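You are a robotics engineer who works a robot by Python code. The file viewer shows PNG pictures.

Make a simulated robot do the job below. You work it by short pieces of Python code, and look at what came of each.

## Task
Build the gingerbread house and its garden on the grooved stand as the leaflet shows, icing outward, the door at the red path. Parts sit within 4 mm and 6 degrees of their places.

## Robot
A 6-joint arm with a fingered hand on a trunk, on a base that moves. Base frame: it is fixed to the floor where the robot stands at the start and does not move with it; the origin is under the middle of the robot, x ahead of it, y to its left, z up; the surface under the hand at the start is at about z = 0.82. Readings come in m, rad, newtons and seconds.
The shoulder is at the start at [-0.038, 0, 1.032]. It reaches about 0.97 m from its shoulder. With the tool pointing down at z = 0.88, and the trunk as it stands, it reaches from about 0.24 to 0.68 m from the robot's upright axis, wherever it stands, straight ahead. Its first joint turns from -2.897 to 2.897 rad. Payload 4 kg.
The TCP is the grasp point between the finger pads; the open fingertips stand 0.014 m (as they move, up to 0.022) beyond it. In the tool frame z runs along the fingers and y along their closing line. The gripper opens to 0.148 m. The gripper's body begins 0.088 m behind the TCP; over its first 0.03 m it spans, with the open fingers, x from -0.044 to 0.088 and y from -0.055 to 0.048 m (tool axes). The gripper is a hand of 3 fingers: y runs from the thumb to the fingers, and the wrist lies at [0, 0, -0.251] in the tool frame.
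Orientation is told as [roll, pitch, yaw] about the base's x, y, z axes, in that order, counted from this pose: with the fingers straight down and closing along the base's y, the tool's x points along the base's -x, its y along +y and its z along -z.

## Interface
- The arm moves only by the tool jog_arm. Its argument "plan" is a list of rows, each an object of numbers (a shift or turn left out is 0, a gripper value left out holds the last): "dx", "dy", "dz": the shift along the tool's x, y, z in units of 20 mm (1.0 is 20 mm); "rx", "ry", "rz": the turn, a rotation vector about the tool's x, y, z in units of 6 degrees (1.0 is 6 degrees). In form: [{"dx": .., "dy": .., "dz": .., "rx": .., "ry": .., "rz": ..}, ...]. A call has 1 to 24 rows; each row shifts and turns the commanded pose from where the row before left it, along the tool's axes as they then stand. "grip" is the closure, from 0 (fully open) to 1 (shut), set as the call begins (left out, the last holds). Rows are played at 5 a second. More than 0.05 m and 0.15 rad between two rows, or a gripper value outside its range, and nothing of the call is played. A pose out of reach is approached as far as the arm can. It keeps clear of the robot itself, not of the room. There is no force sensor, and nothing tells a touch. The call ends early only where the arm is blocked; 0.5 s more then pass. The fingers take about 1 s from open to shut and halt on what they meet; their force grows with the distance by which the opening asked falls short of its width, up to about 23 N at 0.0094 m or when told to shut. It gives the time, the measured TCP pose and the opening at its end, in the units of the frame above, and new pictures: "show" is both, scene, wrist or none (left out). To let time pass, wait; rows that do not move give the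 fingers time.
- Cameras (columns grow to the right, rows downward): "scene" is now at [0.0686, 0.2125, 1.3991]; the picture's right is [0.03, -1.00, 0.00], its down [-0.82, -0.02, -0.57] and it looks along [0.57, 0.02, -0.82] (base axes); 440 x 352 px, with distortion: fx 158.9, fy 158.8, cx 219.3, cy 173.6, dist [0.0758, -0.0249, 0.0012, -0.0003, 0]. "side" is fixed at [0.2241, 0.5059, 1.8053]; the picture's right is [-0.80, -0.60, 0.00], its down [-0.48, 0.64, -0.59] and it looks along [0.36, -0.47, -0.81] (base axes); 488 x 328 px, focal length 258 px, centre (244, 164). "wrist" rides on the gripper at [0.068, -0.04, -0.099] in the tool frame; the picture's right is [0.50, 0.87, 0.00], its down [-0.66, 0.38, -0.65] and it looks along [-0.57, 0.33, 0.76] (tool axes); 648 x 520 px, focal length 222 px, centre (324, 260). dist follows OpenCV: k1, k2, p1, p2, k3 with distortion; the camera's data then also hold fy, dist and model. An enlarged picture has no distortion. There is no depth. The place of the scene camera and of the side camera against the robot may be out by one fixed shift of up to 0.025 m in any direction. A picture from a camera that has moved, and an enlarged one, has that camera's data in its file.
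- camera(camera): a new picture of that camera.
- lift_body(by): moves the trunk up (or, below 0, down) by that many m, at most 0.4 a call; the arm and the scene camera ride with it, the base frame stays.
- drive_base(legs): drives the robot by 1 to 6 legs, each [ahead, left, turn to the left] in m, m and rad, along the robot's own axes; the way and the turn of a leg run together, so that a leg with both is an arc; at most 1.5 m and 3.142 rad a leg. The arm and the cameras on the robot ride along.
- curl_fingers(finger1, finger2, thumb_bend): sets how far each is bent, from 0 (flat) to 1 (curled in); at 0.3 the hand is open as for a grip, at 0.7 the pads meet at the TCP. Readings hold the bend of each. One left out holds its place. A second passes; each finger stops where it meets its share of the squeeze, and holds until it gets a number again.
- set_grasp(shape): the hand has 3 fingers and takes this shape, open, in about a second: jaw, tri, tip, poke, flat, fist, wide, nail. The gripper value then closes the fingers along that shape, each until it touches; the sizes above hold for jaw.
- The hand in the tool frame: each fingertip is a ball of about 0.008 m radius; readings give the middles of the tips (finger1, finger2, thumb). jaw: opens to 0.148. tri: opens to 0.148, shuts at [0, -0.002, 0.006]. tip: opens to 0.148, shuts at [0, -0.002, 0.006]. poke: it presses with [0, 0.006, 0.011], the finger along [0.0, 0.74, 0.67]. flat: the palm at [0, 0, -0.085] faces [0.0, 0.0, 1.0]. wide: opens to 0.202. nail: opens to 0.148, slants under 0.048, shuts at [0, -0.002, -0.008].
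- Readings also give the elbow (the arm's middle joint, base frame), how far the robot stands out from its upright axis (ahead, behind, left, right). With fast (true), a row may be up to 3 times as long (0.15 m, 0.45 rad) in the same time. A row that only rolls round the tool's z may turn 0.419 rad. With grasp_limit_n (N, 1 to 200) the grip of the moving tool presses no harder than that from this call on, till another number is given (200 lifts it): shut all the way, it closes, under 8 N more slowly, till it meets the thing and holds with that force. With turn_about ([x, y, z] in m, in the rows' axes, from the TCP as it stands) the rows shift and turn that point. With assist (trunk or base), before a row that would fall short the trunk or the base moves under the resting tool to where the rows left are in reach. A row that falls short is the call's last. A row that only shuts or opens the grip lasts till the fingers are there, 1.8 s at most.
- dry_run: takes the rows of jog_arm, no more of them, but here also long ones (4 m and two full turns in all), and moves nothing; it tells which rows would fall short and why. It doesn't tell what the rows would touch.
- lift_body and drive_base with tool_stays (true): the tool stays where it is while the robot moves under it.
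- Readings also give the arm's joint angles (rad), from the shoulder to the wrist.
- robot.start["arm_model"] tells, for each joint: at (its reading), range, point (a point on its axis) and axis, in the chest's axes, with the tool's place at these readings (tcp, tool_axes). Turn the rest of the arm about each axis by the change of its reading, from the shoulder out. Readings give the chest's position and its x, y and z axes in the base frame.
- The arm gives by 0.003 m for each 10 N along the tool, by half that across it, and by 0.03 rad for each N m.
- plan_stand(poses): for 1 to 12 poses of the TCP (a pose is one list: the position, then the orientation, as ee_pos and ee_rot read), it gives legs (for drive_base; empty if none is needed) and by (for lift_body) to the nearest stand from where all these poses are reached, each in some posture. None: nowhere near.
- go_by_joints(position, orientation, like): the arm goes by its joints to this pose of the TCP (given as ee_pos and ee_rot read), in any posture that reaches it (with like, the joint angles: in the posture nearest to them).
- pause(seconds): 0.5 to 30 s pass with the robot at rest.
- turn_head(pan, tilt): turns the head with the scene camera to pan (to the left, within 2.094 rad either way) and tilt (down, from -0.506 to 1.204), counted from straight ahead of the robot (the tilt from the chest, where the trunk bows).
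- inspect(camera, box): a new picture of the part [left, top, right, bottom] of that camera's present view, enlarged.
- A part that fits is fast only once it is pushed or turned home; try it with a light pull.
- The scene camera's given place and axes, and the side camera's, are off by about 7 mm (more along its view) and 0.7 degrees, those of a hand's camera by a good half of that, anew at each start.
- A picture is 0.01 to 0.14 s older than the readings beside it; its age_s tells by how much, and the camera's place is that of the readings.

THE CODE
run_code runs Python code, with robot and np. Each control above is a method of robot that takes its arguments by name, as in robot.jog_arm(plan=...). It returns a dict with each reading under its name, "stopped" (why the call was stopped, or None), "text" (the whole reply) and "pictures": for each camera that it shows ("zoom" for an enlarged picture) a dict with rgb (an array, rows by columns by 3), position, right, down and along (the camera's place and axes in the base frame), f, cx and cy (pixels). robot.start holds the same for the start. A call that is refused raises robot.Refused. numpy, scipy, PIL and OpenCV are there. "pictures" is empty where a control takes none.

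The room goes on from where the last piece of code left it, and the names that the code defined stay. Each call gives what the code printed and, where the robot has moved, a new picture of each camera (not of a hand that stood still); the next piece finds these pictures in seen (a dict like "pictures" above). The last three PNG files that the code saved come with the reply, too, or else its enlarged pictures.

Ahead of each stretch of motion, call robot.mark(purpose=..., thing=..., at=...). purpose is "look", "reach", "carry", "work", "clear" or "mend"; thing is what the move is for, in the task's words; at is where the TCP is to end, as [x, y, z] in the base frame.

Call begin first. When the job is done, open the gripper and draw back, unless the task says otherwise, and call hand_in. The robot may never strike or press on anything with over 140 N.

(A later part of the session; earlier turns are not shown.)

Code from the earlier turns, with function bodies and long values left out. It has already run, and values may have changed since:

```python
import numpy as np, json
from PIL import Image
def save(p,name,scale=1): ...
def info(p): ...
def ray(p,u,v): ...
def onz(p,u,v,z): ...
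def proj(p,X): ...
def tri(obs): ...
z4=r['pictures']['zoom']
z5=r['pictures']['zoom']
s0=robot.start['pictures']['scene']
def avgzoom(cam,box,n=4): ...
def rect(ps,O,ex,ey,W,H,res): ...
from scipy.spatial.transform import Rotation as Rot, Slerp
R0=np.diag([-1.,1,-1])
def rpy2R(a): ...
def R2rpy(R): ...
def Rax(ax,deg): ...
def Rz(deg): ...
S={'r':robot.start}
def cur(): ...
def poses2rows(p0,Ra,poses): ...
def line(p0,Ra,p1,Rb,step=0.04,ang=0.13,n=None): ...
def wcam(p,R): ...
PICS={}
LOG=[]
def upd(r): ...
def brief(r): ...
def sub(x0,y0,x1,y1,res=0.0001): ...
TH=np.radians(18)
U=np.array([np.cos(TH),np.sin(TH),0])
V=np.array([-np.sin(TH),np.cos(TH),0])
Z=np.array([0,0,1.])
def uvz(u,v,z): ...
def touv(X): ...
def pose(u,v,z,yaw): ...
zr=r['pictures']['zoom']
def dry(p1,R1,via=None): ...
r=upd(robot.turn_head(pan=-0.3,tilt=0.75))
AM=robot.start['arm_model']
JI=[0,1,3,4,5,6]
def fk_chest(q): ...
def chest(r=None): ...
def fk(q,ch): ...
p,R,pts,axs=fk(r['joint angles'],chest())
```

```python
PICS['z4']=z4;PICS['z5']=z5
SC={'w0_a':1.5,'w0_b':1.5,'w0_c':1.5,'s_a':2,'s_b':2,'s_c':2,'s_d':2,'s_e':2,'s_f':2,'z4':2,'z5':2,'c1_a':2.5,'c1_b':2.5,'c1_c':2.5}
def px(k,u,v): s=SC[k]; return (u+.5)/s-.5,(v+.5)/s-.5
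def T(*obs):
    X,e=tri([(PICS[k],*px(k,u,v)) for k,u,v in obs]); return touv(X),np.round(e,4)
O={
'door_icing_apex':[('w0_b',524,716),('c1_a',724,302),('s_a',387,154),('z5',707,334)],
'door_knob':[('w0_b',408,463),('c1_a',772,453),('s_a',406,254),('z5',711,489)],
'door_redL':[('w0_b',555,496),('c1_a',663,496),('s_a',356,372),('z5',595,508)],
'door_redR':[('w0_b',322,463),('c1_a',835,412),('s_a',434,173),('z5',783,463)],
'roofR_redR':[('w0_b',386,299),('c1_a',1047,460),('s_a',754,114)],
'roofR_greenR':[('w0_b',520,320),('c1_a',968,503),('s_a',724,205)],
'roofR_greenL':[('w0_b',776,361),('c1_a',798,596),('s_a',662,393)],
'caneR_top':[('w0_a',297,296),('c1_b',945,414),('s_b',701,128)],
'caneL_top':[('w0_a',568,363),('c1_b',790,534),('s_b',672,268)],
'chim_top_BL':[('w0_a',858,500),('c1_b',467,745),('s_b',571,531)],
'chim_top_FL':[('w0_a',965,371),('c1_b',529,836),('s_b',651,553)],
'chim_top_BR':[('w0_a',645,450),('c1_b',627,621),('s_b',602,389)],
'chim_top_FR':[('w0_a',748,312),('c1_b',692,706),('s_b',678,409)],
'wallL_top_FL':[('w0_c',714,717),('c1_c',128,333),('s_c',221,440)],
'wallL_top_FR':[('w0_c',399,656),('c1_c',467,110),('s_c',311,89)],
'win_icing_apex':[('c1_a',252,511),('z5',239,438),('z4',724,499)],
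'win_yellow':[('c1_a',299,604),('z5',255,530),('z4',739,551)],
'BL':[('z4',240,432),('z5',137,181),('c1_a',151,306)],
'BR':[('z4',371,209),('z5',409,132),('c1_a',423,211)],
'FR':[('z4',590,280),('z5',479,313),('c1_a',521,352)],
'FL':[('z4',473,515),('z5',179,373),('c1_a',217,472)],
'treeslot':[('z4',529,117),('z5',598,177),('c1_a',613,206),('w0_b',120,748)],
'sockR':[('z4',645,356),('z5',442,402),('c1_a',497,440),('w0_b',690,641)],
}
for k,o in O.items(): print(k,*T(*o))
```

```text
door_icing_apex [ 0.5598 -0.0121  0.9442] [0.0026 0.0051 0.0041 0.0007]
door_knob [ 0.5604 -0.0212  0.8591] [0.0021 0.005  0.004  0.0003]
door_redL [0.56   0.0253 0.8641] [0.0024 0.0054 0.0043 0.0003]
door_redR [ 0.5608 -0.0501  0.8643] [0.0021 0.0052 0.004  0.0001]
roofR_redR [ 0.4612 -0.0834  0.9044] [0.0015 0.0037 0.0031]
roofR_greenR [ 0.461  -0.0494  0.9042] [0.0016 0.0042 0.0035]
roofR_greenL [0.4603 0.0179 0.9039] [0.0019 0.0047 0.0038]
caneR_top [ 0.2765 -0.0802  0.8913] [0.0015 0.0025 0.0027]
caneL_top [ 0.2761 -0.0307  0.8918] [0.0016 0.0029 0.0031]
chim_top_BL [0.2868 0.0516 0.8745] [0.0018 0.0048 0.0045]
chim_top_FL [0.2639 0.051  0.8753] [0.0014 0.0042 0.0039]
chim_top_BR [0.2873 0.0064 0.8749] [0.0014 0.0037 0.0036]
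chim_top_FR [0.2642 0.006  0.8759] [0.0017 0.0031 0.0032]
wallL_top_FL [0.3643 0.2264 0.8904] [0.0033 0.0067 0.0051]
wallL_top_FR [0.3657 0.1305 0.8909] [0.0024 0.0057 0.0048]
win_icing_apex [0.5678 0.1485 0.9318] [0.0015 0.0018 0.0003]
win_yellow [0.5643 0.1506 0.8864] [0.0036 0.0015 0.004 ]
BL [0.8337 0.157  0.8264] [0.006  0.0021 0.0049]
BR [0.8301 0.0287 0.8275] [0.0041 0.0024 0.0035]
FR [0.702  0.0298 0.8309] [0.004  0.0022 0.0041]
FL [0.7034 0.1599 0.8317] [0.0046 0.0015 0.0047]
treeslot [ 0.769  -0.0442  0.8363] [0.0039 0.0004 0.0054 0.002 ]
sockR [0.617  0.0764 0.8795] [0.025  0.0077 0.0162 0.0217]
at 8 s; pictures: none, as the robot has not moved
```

```python
from scipy.optimize import least_squares
RNG=np.array(AM['range'])
def ik(p,R,ch,q0=None,verbose=False):
    def full(x): q=np.zeros(7); q[JI]=x; return q
    def f(x):
        a,B,_,_=fk(full(x),ch); return np.r_[a-p,0.2*Rot.from_matrix(B@R.T).as_rotvec()]
    seeds=[np.array(q0)[JI]] if q0 is not None else [np.array([0,0.3,1.3,0,1.3,a]) for a in (-2.5,-1,0.5,2.5)]
    best=None
    for s in seeds:
        lo=RNG[JI,0].copy();hi=RNG[JI,1].copy();lo[5]=-9;hi[5]=9
        o=least_squares(f,np.clip(s,lo+1e-3,hi-1e-3),bounds=(lo,hi),xtol=1e-7,ftol=1e-9)
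        if best is None or o.cost<best.cost-1e-10: best=o
        if best.cost<1e-10: break
    q=full(best.x)
    if q0 is None: q[6]=(q[6]+np.pi)%(2*np.pi)-np.pi
    return q,np.linalg.norm(best.fun)
CH0=chest()
def chest_at(u,v,head): 
    Q=Rz(head); return uvz(u,v,0)+Q@(CH0[0]-np.array([-0.001,0.0017,0])),Q@CH0[1]
def Rtool(yaw): return Rz(np.degrees(TH)+yaw)@R0     # yaw counted from the counter's depth axis
def Rfrom(zdir,ydir):
    z=np.array(zdir,float);z/=np.linalg.norm(z);y=np.array(ydir,float);y-=z*(y@z);y/=np.linalg.norm(y);return np.c_[np.cross(y,z),y,z]
a=np.radians(47)
key={'win pick front':(uvz(.565,.15,.925),Rtool(-90)),'win pick back':(uvz(.565,.15,.925),Rtool(90)),
'win place thumb near':(uvz(.82,.096,.96),Rtool(-90)),'win place thumb far':(uvz(.82,.096,.96),Rtool(90)),
'wallL f':(uvz(.369,.178,.875),Rtool(-90)),'wallL b':(uvz(.369,.178,.875),Rtool(90)),'wallR f':(uvz(.369,.05,.875),Rtool(-90)),'wallR b':(uvz(.369,.05,.875),Rtool(90)),
'roofL b':(uvz(.465,.155,.89),Rtool(90)),'roofR b':(uvz(.465,-.016,.89),Rtool(90)),
'roof right place':(uvz(.765,.08,.97),Rfrom(-V*np.cos(a)-Z*np.sin(a),-V+Z)),'roof left place':(uvz(.765,.11,.97),Rfrom(V*np.cos(a)-Z*np.sin(a),V+Z)),
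'chim pick':(uvz(.275,.029,.865),Rtool(-90)),'chim place':(uvz(.765,.096,1.02),Rtool(-90))}
for st in [(.2,.1,18),(.2,.06,18),(.2,.24,18),(.2,.17,18)]:
    ch=chest_at(*st); print(st)
    for k,(p,R) in key.items():
        q,e=ik(p,R,ch); print('  %-22s'%k,q.round(2),round(e,4))
for pp in [(.82,.096,.93),(.82,.096,.96),(.83,.096,.93),(.8,0.,.96),(.8,-.05,.96),(.8,.2,.96),(.8,-.15,.96)]:
    d=robot.plan_stand(poses=[[float(x) for x in pose(*pp,-90)]]); lg=d['legs']; print(pp,lg,d['by'],touv([lg[0][0],lg[0][1],0]) if lg else '')
```

```text
(0.2, 0.1, 18)
  win pick front         [-0.15 -0.13  0.    1.95 -0.04  1.1   0.17] 0.0
  win pick back          [-0.16 -0.13  0.    1.95 -0.04  1.1  -2.97] 0.0
  win place thumb near   [ 0.    0.63  0.    0.65  0.    1.64 -0.  ] 0.0
  win place thumb far    [0.   0.63 0.   0.65 0.   1.64 3.14] 0.0
  wallL f                [-0.49 -0.55  0.    2.53 -0.13  0.96  0.55] 0.0
  wallL b                [-0.49 -0.55  0.    2.53 -0.13  0.96 -2.59] 0.0
  wallR f                [ 0.32 -0.59  0.    2.56  0.08  0.96 -0.36] 0.0
  wallR b                [ 0.31 -0.59  0.    2.56  0.08  0.96  2.79] 0.0
  roofL b                [-0.23 -0.34  0.    2.3  -0.06  0.97 -2.88] 0.0
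  roofR b                [ 0.45 -0.28  0.    2.25  0.12  0.97  2.64] 0.0
  roof right place       [-0.28  0.47  0.    1.11 -0.78  1.59  1.94] 0.0
  roof left place        [ 0.29  0.48  0.    1.1   0.78  1.61 -1.94] 0.0
  chim pick              [ 0.79 -0.65  0.    2.57  0.14  1.2  -0.85] 0.0453
  chim place             [ 0.01  0.4   0.    0.88  0.    1.64 -0.01] 0.0
(0.2, 0.06, 18)
  win pick front         [-0.27 -0.11  0.    1.93 -0.07  1.1   0.29] 0.0
  win pick back          [-0.27 -0.11  0.    1.93 -0.07  1.1  -2.85] 0.0
  win place thumb near   [-0.07  0.63  0.    0.64 -0.01  1.65  0.06] 0.0
  win place thumb far    [-0.07  0.63  0.    0.64 -0.01  1.65 -3.08] 0.0
  wallL f                [-0.67 -0.47  0.    2.49 -0.17  0.95  0.76] 0.0
  wallL b                [-0.68 -0.47  0.    2.49 -0.17  0.95 -2.38] 0.0
  wallR f                [ 0.06 -0.62  0.    2.57  0.02  0.97 -0.07] 0.0005
  wallR b                [ 0.06 -0.62  0.    2.57  0.02  0.97  3.08] 0.0005
  roofL b                [-0.38 -0.3   0.    2.27 -0.1   0.97 -2.71] 0.0
  roofR b                [ 0.3  -0.32  0.    2.29  0.08  0.97  2.8 ] 0.0
  roof right place       [-0.35  0.52  0.    1.04 -0.77  1.66  1.97] 0.0
  roof left place        [ 0.22  0.45  0.    1.15  0.78  1.54 -1.9 ] 0.0
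  chim pick              [ 0.4  -0.73  0.    2.57  0.07  1.24 -0.43] 0.0544
  chim place             [-0.07  0.41  0.    0.87 -0.02  1.64  0.07] 0.0
(0.2, 0.24, 18)
  win pick front         [ 0.26 -0.11  0.    1.93  0.07  1.1  -0.29] 0.0
  win pick back          [ 0.26 -0.11  0.    1.93  0.07  1.1   2.86] 0.0
  win place thumb near   [ 0.25  0.76  0.    0.39  0.06  1.77 -0.23] 0.0
  win place thumb far    [0.25 0.76 0.   0.39 0.06 1.77 2.91] 0.0
  wallL f                [ 0.39 -0.58  0.    2.55  0.1   0.96 -0.44] 0.0
  wallL b                [ 0.39 -0.58  0.    2.55  0.1   0.96  2.71] 0.0
  wallR f                [ 0.9  -0.32  0.    2.39  0.22  0.94 -1.02] 0.0
  wallR b                [ 0.9  -0.32  0.    2.39  0.22  0.94  2.12] 0.0
  roofL b                [ 0.34 -0.32  0.    2.28  0.09  0.97  2.76] 0.0
  roofR b                [ 0.82 -0.05  0.    2.04  0.19  1.01  2.23] 0.0
  roof right place       [-0.02  0.4   0.    1.22 -0.77  1.39  1.78] 0.0
  roof left place        [ 0.52  0.71  0.    0.71  0.78  1.88 -1.99] 0.0
  chim pick              [ 1.29 -0.34  0.    2.51  0.27  0.93 -1.45] 0.0
  chim place             [ 0.28  0.49  0.    0.74  0.06  1.7  -0.26] 0.0
(0.2, 0.17, 18)
  win pick front         [ 0.06 -0.14  0.    1.96  0.01  1.1  -0.06] 0.0
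  win pick back          [ 0.06 -0.14  0.    1.96  0.01  1.1   3.08] 0.0
  win place thumb near   [ 0.13  0.65  0.    0.6   0.03  1.67 -0.12] 0.0
  win place thumb far    [0.13 0.65 0.   0.6  0.03 1.67 3.02] 0.0
  wallL f                [-0.06 -0.62  0.    2.57 -0.02  0.97  0.07] 0.0005
  wallL b                [-0.06 -0.62  0.    2.57 -0.02  0.97 -3.07] 0.0004
  wallR f                [ 0.67 -0.47  0.    2.49  0.17  0.95 -0.76] 0.0
  wallR b                [ 0.67 -0.47  0.    2.49  0.17  0.95  2.38] 0.0
  roofL b                [ 0.06 -0.36  0.    2.31  0.02  0.96  3.08] 0.0
  roofR b                [ 0.66 -0.18  0.    2.16  0.16  0.98  2.41] 0.0
  roof right place       [-0.15  0.42  0.    1.19 -0.78  1.49  1.87] 0.0
  roof left place        [ 0.41  0.57  0.    0.95  0.77  1.73 -1.99] 0.0
  chim pick              [ 1.15 -0.5   0.    2.57  0.22  1.06 -1.26] 0.0186
  chim place             [ 0.14  0.43  0.    0.84  0.03  1.65 -0.14] 0.0
(0.82, 0.096, 0.93) [[0.3, 0.825, 0.0], [0.0, 0.0, -1.047]] 0.2 [0.5403 0.6919 0.    ]
(0.82, 0.096, 0.96) [[0.3, 0.825, 0.0], [0.0, 0.0, -1.047]] 0.2 [0.5403 0.6919 0.    ]
(0.83, 0.096, 0.93) [[0.3, 0.825, 0.0], [0.0, 0.0, -1.047]] 0.2 [0.5403 0.6919 0.    ]
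(0.8, 0.0, 0.96) None None 
(0.8, -0.05, 0.96) None None 
(0.8, 0.2, 0.96) [[0.15, 0.225, 0.0], [0.0, 0.0, 0.262]] 0.0 [0.2122 0.1676 0.    ]
(0.8, -0.15, 0.96) None None
at 8 s; pictures: scene, wrist, side
```

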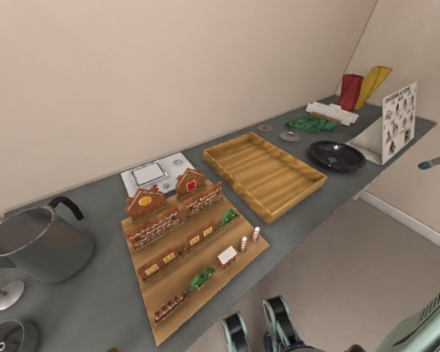

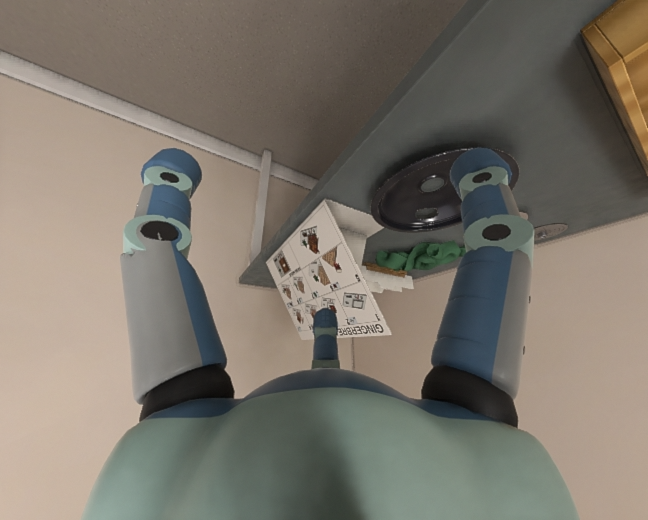

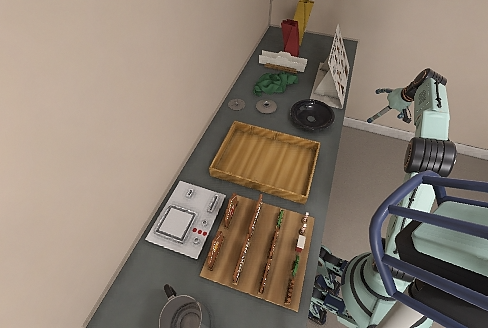

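```python
from PIL import ImageDraw
def overlay(p,polys,scale=2,name='a.png',crop=None,width=1):
    im=Image.fromarray(p['rgb']); im=im.resize((int(im.width*scale),int(im.height*scale)),Image.LANCZOS); d=ImageDraw.Draw(im)
    for P,col in polys:
        uv=(proj(p,np.array(P))+.5)*scale-.5
        if len(uv)==1: x,y=uv[0]; d.line([(x-5,y),(x+5,y)],fill=col); d.line([(x,y-5),(x,y+5)],fill=col)
        else: d.line([tuple(x) for x in uv],fill=col,width=width)
    if crop: im=im.crop(crop)
    if name: im.save(name)
    return im
cs0=chest(robot.start)
def ring(ch,h,r): t=np.linspace(0,2*np.pi,60); return ch[0]+np.c_[0.03+r*np.cos(t),r*np.sin(t),np.full(60,h)]@ch[1].T
polys=[(ring(cs0,-0.1675,0.085),'red'),(ring(cs0,-0.14,0.07),'yellow'),(ring(cs0,-0.11,0.06),'cyan'),(ring(cs0,-0.21,0.115),'lime')]
overlay(zr,polys,2,'a.png'); overlay(s0,polys,5,'b.png',crop=(1000,1200,2200,1760))
via=[(np.array([0.45,-0.2,1.0]),Rz(-90)@R0)]
for x,z in [(.63,.96),(.64,.96),(.65,.96),(.65,.92),(.66,.92),(.6,1.02),(.61,1.02),(.62,1.02),(.2,.87),(.18,.87),(.17,.87)]:
    d=dry([x,0,z],Rz(-90)@R0,via); q,e=ik(np.array([x,0,z]),Rz(-90)@R0,chest()); print(x,z,q.round(2),round(e,4),d['text'][:75].replace('\n',' | '))
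c1=seen['scene']
print(touv([onz(PICS['c1_c'],*px('c1_c',u,v),0.808) for u,v in [(680,872),(1095,510),(700,874),(1097,530)]]))
```

```text
0.63 0.96 [ 0.    0.71  0.    0.49  0.    1.72 -0.  ] 0.0 every row is in reach | fingertips at the last pose, as now bent (base frame)
0.64 0.96 [ 0.    0.85  0.    0.21  0.    1.85 -0.  ] 0.0014 every row is in reach | fingertips at the last pose, as now bent (base frame)
0.65 0.96 [ 0.    0.85  0.    0.21  0.    1.83 -0.  ] 0.0074 would fall short: row 2 (row 2: the arm is stretched; short by 0.016 m and 
0.65 0.92 [ 0.    0.82  0.    0.39  0.    1.71 -0.  ] 0.0 every row is in reach | fingertips at the last pose, as now bent (base frame)
0.66 0.92 [ 0.    0.91  0.    0.21  0.    1.78 -0.  ] 0.0041 would fall short: row 2 (row 2: the arm is stretched; short by 0.008 m and 
0.6 1.02 [ 0.    0.6   0.    0.51  0.    1.8  -0.  ] 0.0 every row is in reach | fingertips at the last pose, as now bent (base frame)
0.61 1.02 [ 0.    0.75  0.    0.21  0.    1.95 -0.  ] 0.0005 every row is in reach | fingertips at the last pose, as now bent (base frame)
0.62 1.02 [ 0.    0.76  0.    0.21  0.    1.92 -0.  ] 0.0064 would fall short: row 2 (row 2: the arm is stretched; short by 0.013 m and 
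0.2 0.87 [ 0.   -0.51  0.    2.51  0.    0.92 -0.  ] 0.0 every row is in reach | fingertips at the last pose, as now bent (base frame)
0.18 0.87 [ 0.   -0.57  0.    2.55  0.    0.93 -0.  ] 0.0 every row is in reach | fingertips at the last pose, as now bent (base frame)
0.17 0.87 [ 0.   -0.6   0.    2.57  0.    0.95 -0.  ] 0.0021 would fall short: row 2 (row 2: joint 3 at its end (1 is at the shoulder); 
[[0.2018 0.1578 0.808 ]
 [0.1981 0.0242 0.808 ]
 [0.1987 0.154  0.808 ]
 [0.1943 0.0269 0.808 ]]
at 8 s; pictures: scene, wrist, side, a.png, b.png
```

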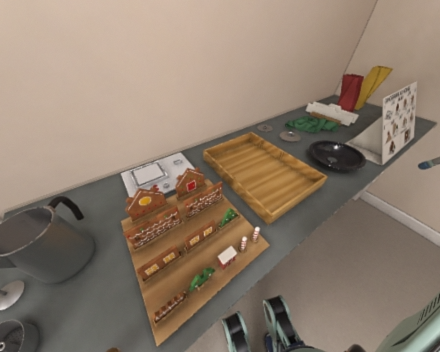

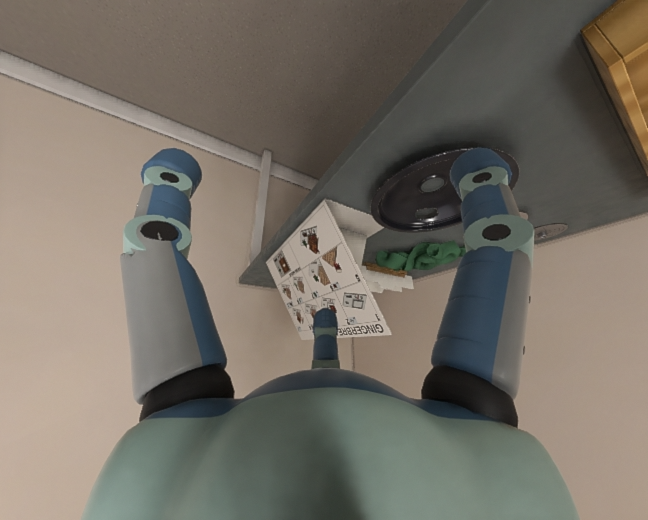

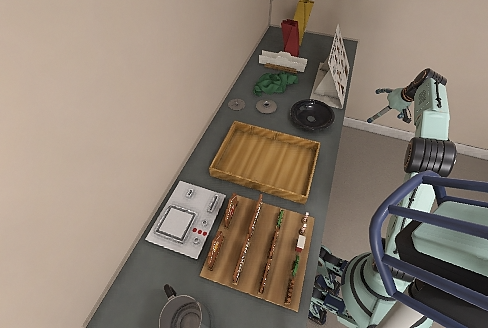

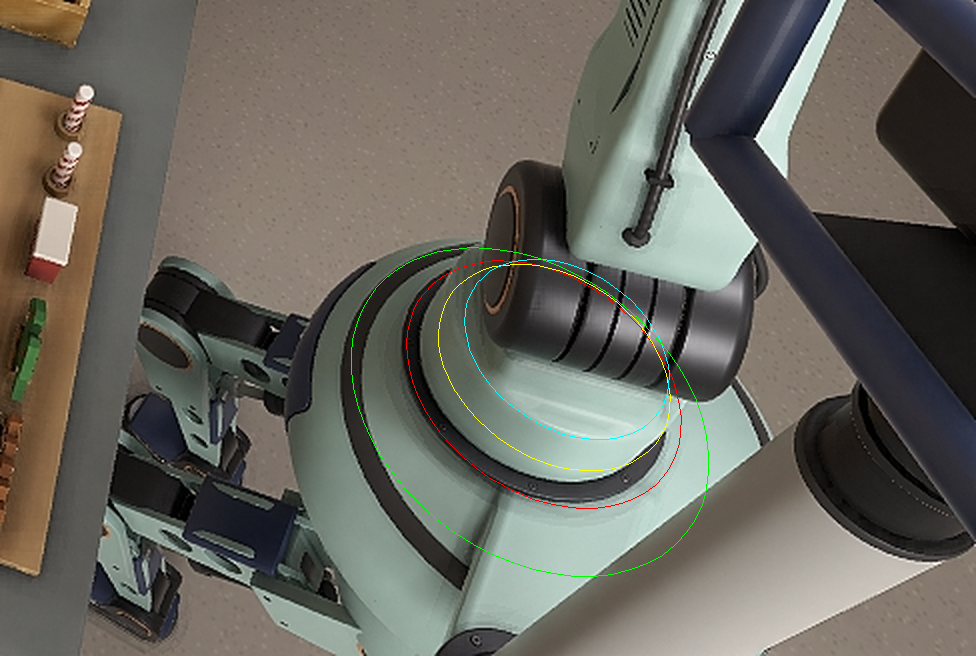

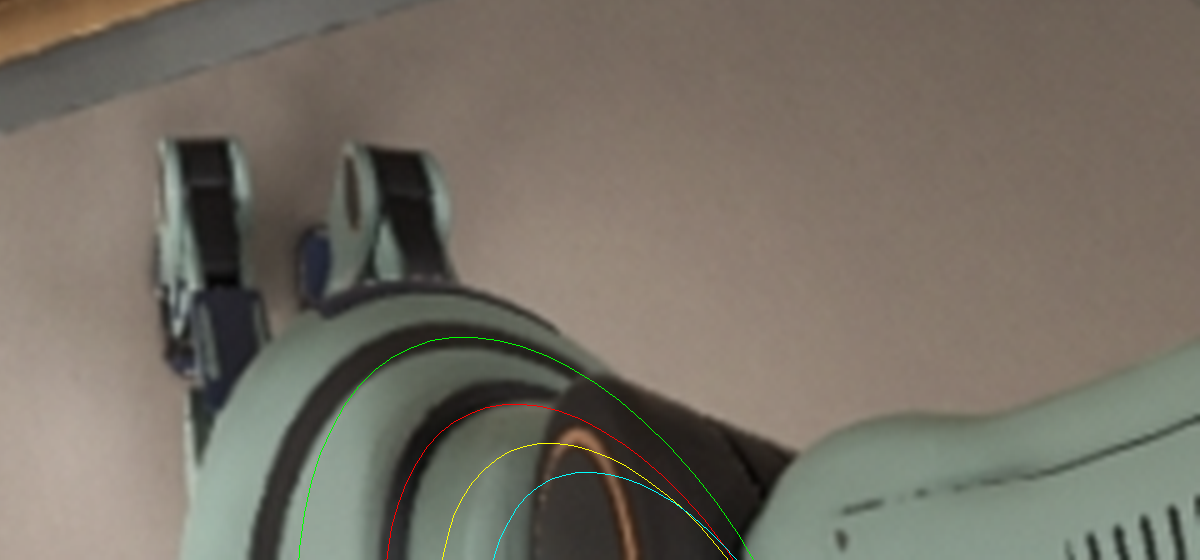

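```python
goal=uvz(0.135,0.062,0)-np.array([-0.001,0.0017,0]); th=TH+0.001
d=Rz(-np.degrees(th/2)+0.057)@goal/(np.sin(th/2)/(th/2))
print(d)
robot.mark(purpose='reach',thing='door gable (step up to the counter)',at=(uvz(0.135,0.062,0)+Rz(18)@np.array([0.25,-0.55,1.05])).tolist())
r=upd(robot.drive_base(legs=[[float(d[0]),float(d[1]),float(th)]])); print(r['text'])
b=r['robot x, y, heading']; print(touv([b[0],b[1],0]),np.degrees(b[2]))
```

```text
[0.1248 0.0809 0.    ]
t: 9.5
ee_pos: [0.5163, -0.3489, 1.0495]
ee_rot: [0.261, -0.418, -1.005]
gripper_width: 0.1479
shape: jaw
bend: [0.3, 0.3, 0.3]
fingertips: [[0.071, 0.041, 0.0058], [-0.071, 0.0406, 0.0062], [0.0003, -0.0818, 0.0063]]
joint angles: [1.34, 0.272, 0.0, 1.34, 0.531, 1.093, -1.756]
elbow: [0.2258, -0.0033, 1.2654]
trunk travel left (down, up): [-0.083, 0.234]
robot x, y, heading: [0.1109, 0.0985, 0.308]
stands out: [0.319, 0.317, 0.355, 0.614]
chest position: [0.0555, 0.0823, 0.9375]
chest axes: [[0.9285, 0.2968, -0.2234], [-0.3045, 0.9525, -0.0001], [0.2128, 0.0681, 0.9747]]
head pan, tilt: [-0.302, 0.75]
[0.1359 0.0594 0.    ] 17.647100090029355
at 10 s; pictures: scene, wrist, side
```

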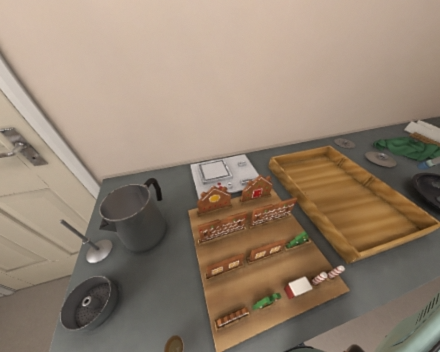

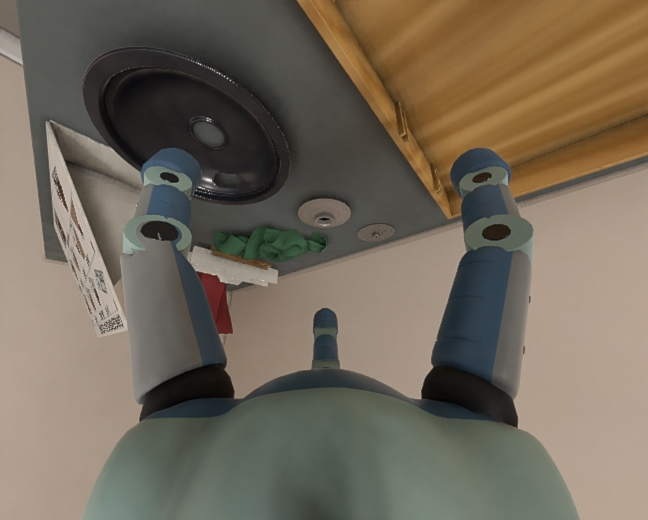

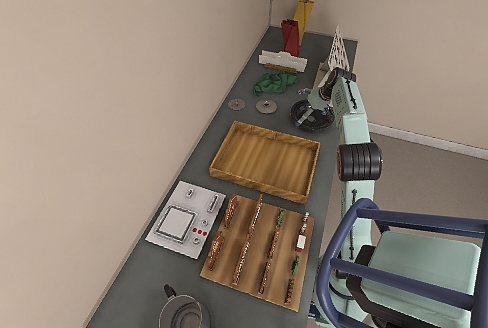

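```python
zg=avgzoom('side',[290,250,390,328],2)
edge=[uvz(.195,v,.808) for v in (-.1,.3)]
polys=[(ring(chest(),-0.1675,0.081),'red'),(ring(chest(),-0.14,0.07),'yellow'),(edge,'cyan')]
overlay(zg,polys,2,'a.png')
zg2=avgzoom('scene',[240,272,400,352],2); overlay(zg2,polys,2.5,'b.png')
PICS['c2_a']=avgzoom('scene',[186,148,276,220],3); SC['c2_a']=2.5; save(PICS['c2_a'],'c.png',2.5)
```

```text
at 10 s; pictures: a.png, b.png, c.png
```

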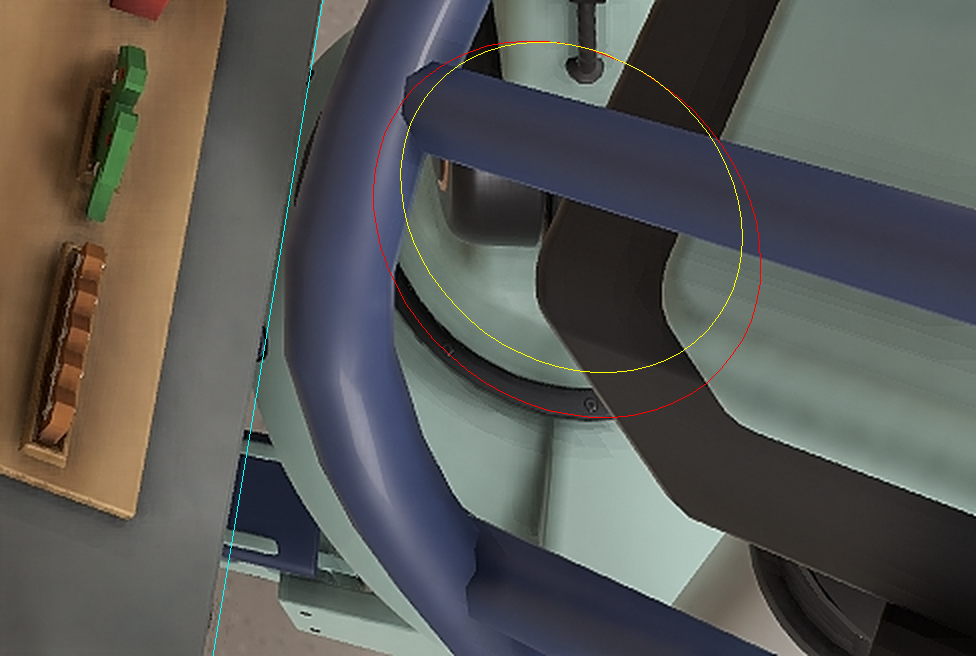

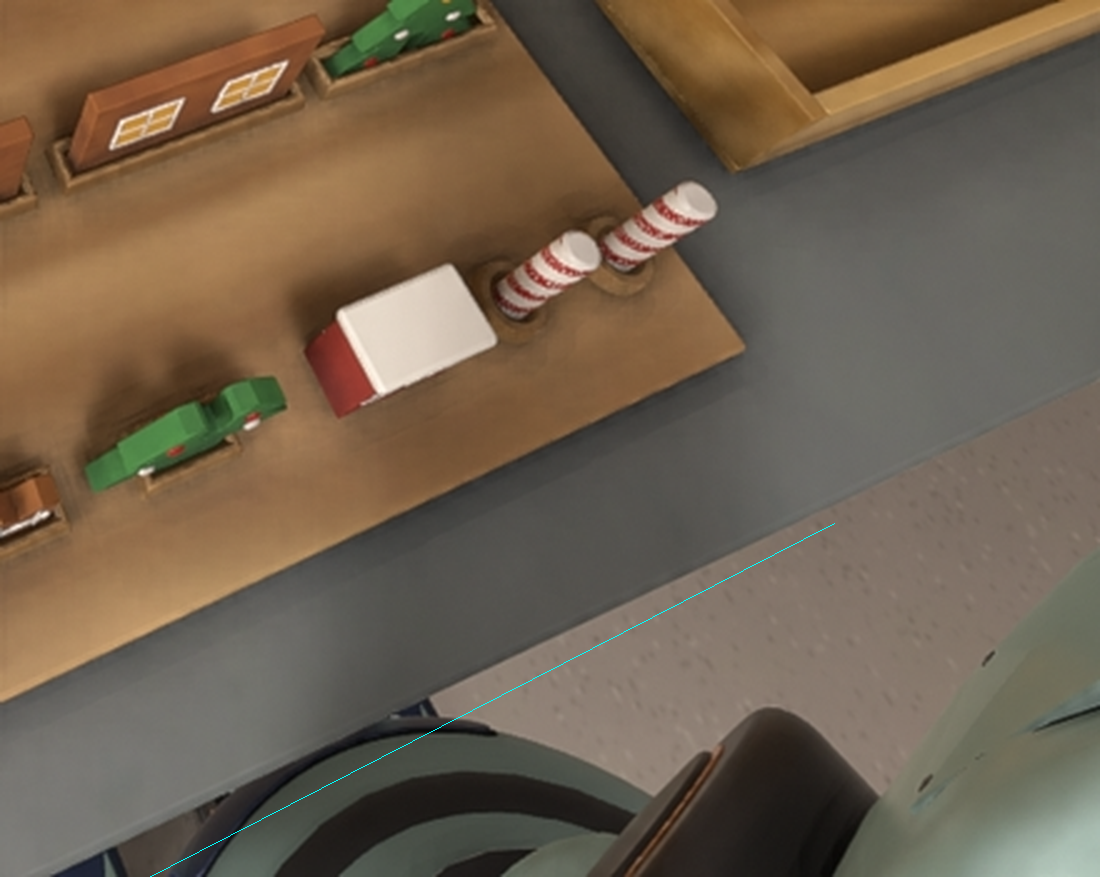

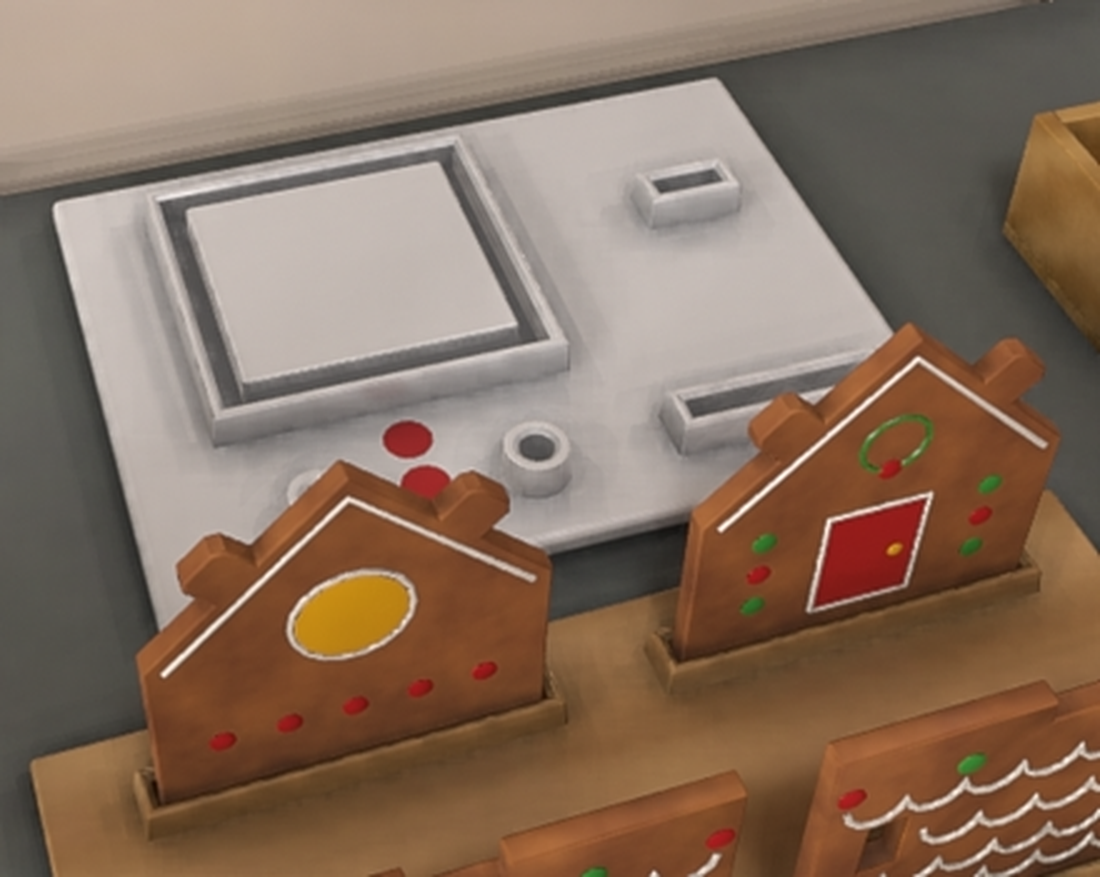

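```python
robot.mark(purpose='reach',thing='door gable (step up to the counter)',at=(np.array(S['r']['ee_pos'])+0.034*U).tolist())
r=upd(robot.drive_base(legs=[[0.034,0.0,0.0]])); print(r['text'])
b=r['robot x, y, heading']; print(touv([b[0],b[1],0]),np.degrees(b[2]))
```

```text
t: 10.6
ee_pos: [0.5485, -0.3383, 1.0489]
ee_rot: [0.261, -0.418, -1.005]
gripper_width: 0.1479
shape: jaw
bend: [0.3, 0.3, 0.3]
fingertips: [[0.071, 0.041, 0.0058], [-0.071, 0.0406, 0.0062], [0.0003, -0.0818, 0.0063]]
joint angles: [1.34, 0.272, 0.0, 1.34, 0.532, 1.093, -1.756]
elbow: [0.2604, 0.0061, 1.2666]
trunk travel left (down, up): [-0.083, 0.234]
robot x, y, heading: [0.1464, 0.11, 0.307]
stands out: [0.319, 0.317, 0.355, 0.614]
chest position: [0.0875, 0.0905, 0.9372]
chest axes: [[0.9284, 0.2968, -0.2234], [-0.3045, 0.9525, 0.0], [0.2128, 0.068, 0.9747]]
head pan, tilt: [-0.302, 0.75]
[0.1732 0.0594 0.    ] 17.58980431051627
at 11 s; pictures: scene, wrist, side
```

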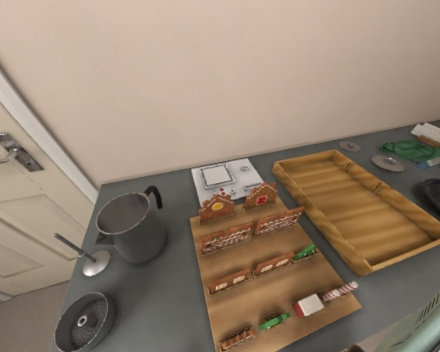

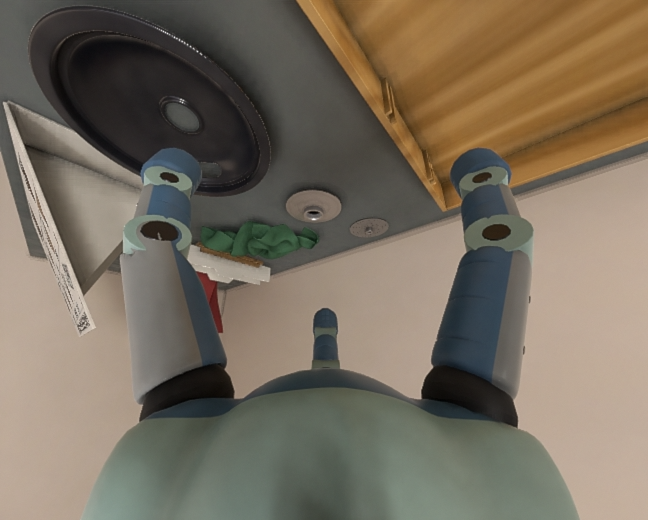

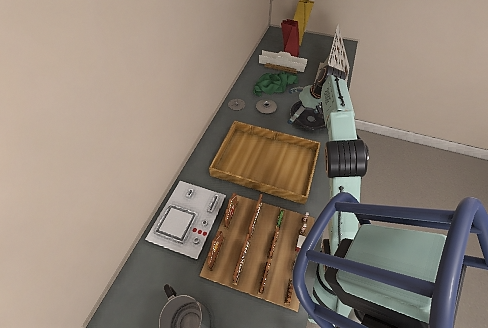

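```python
CMD={'p':None,'R':None}
def ease(n):
    s=np.arange(1,n+1)/n
    return s
def path(p0,Ra,wps,step=0.04,ang=0.13):
    """wps: list of (p,R) or (p,R,step)"""
    out=[];p,R=p0,Ra
    for w in wps:
        out+=line(p,R,np.array(w[0],float),w[1],step=w[2] if len(w)>2 else step,ang=ang); p,R=np.array(w[0],float),w[1]
    return out
def check(poses,q0=None):
    q=np.array(q0 if q0 is not None else S['r']['joint angles']); ch=chest(); qs=[];es=[]
    for p,R in poses:
        q,e=ik(p,R,ch,q); qs.append(q); es.append(e)
    qs=np.array(qs); return dict(err=round(max(es),4),qmin=qs.min(0).round(2),qmax=qs.max(0).round(2),qend=qs[-1].round(2))
def play(poses,grip=None,show=None,frm=None,**kw):
    p0,Ra=frm or ((CMD['p'],CMD['R']) if CMD['p'] is not None else cur())
    rows=poses2rows(p0,Ra,poses); assert len(rows)<=24,len(rows)
    a=dict(plan=rows,**kw)
    if grip is not None: a['grip']=grip
    if show: a['show']=show
    r=upd(robot.jog_arm(**a)); CMD['p'],CMD['R']=poses[-1]
    p,R=cur()
    print('t',r['t'],'uvz',touv(p),'err mm',(touv(p-CMD['p'])*1000).round(1),'deg',touv(np.degrees(Rot.from_matrix(R@CMD['R'].T).as_rotvec())).round(2),'w',r['gripper_width'],'q',r['joint angles'],'stopped',r['stopped'])
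    extra=[k for k in r if k not in robot.start and k!='arm_model']
    if extra: print({k:r[k] for k in extra})
    return r
def start(): return (CMD['p'],CMD['R']) if CMD['p'] is not None else cur()
def go(wps,step=0.04,ang=0.13,**kw):
    return play(path(*start(),wps,step,ang),**kw)
pb=uvz(0.564,-0.012,1.025)
poses=path(*cur(),[(pb,Rtool(-90))]); print(len(poses),check(poses))
robot.mark(purpose='reach',thing='door gable',at=uvz(0.564,-0.012,0.92).tolist())
r=play(poses,grip=0.6,show='both'); print(r['fingertips'],r['bend'])
```

```text
13 {'err': np.float64(0.0), 'qmin': array([ 0.2 , -0.15,  0.  ,  1.43,  0.05,  1.08, -1.67]), 'qmax': array([ 1.29,  0.19,  0.  ,  1.7 ,  0.48,  1.4 , -0.21]), 'qend': array([ 0.2 , -0.1 ,  0.  ,  1.62,  0.05,  1.4 , -0.21])}
t 13.7 uvz [ 0.5636 -0.0127  1.0235] err mm [-0.4 -0.7 -1.5] deg [-0.57  0.   -0.14] w 0.0596 q [0.202, -0.103, 0.0, 1.628, 0.038, 1.393, -0.204] stopped None
{"joints allow a turn about the tool's z of": [3.142, -2.793]}
[[0.0319, 0.0188, 0.0048], [-0.032, 0.0189, 0.0058], [-0.0002, -0.0363, 0.0063]] [0.54, 0.54, 0.54]
at 14 s; pictures: scene, wrist, side
```

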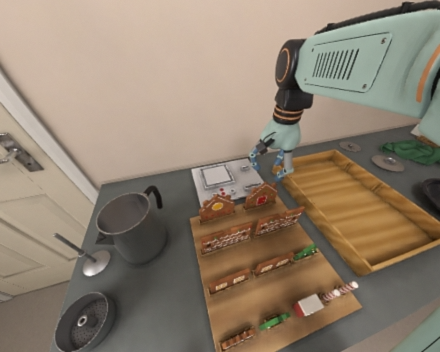

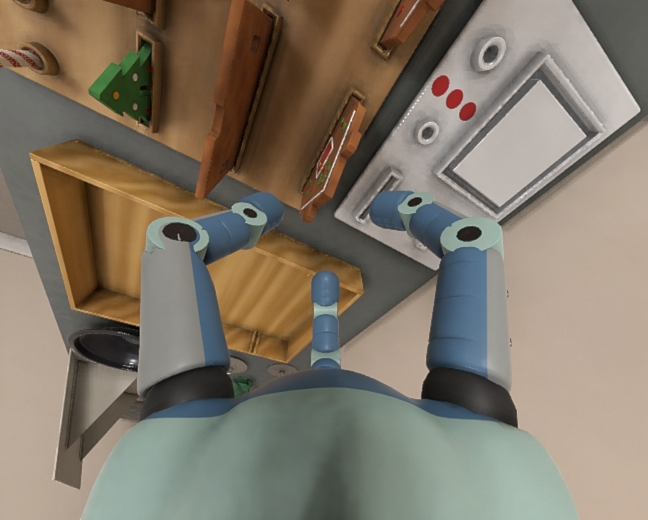

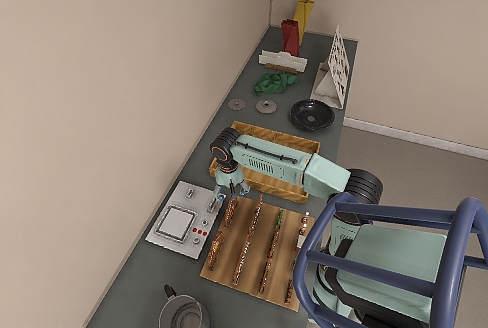

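```python
POSE={}
def snap(name,cam,box,scale=1.5,n=2,out=None):
    p=avgzoom(cam,box,n); PICS[name]=p; SC[name]=scale; POSE[name]=dict(cam=cam,ee=cur(),cmd=(CMD['p'],CMD['R']),stop=len(LOG))
    if out: save(p,out+'.png',scale)
    return p
snap('w1_a','wrist',[270,80,400,230],out='a')
snap('w1_b','wrist',[405,25,625,215],out='b')
snap('c3_a','scene',[235,110,315,190],2.5,out='c')
snap('w1_c','wrist',[80,0,290,200]);
```

```text
at 14 s; pictures: a.png, b.png, c.png
```

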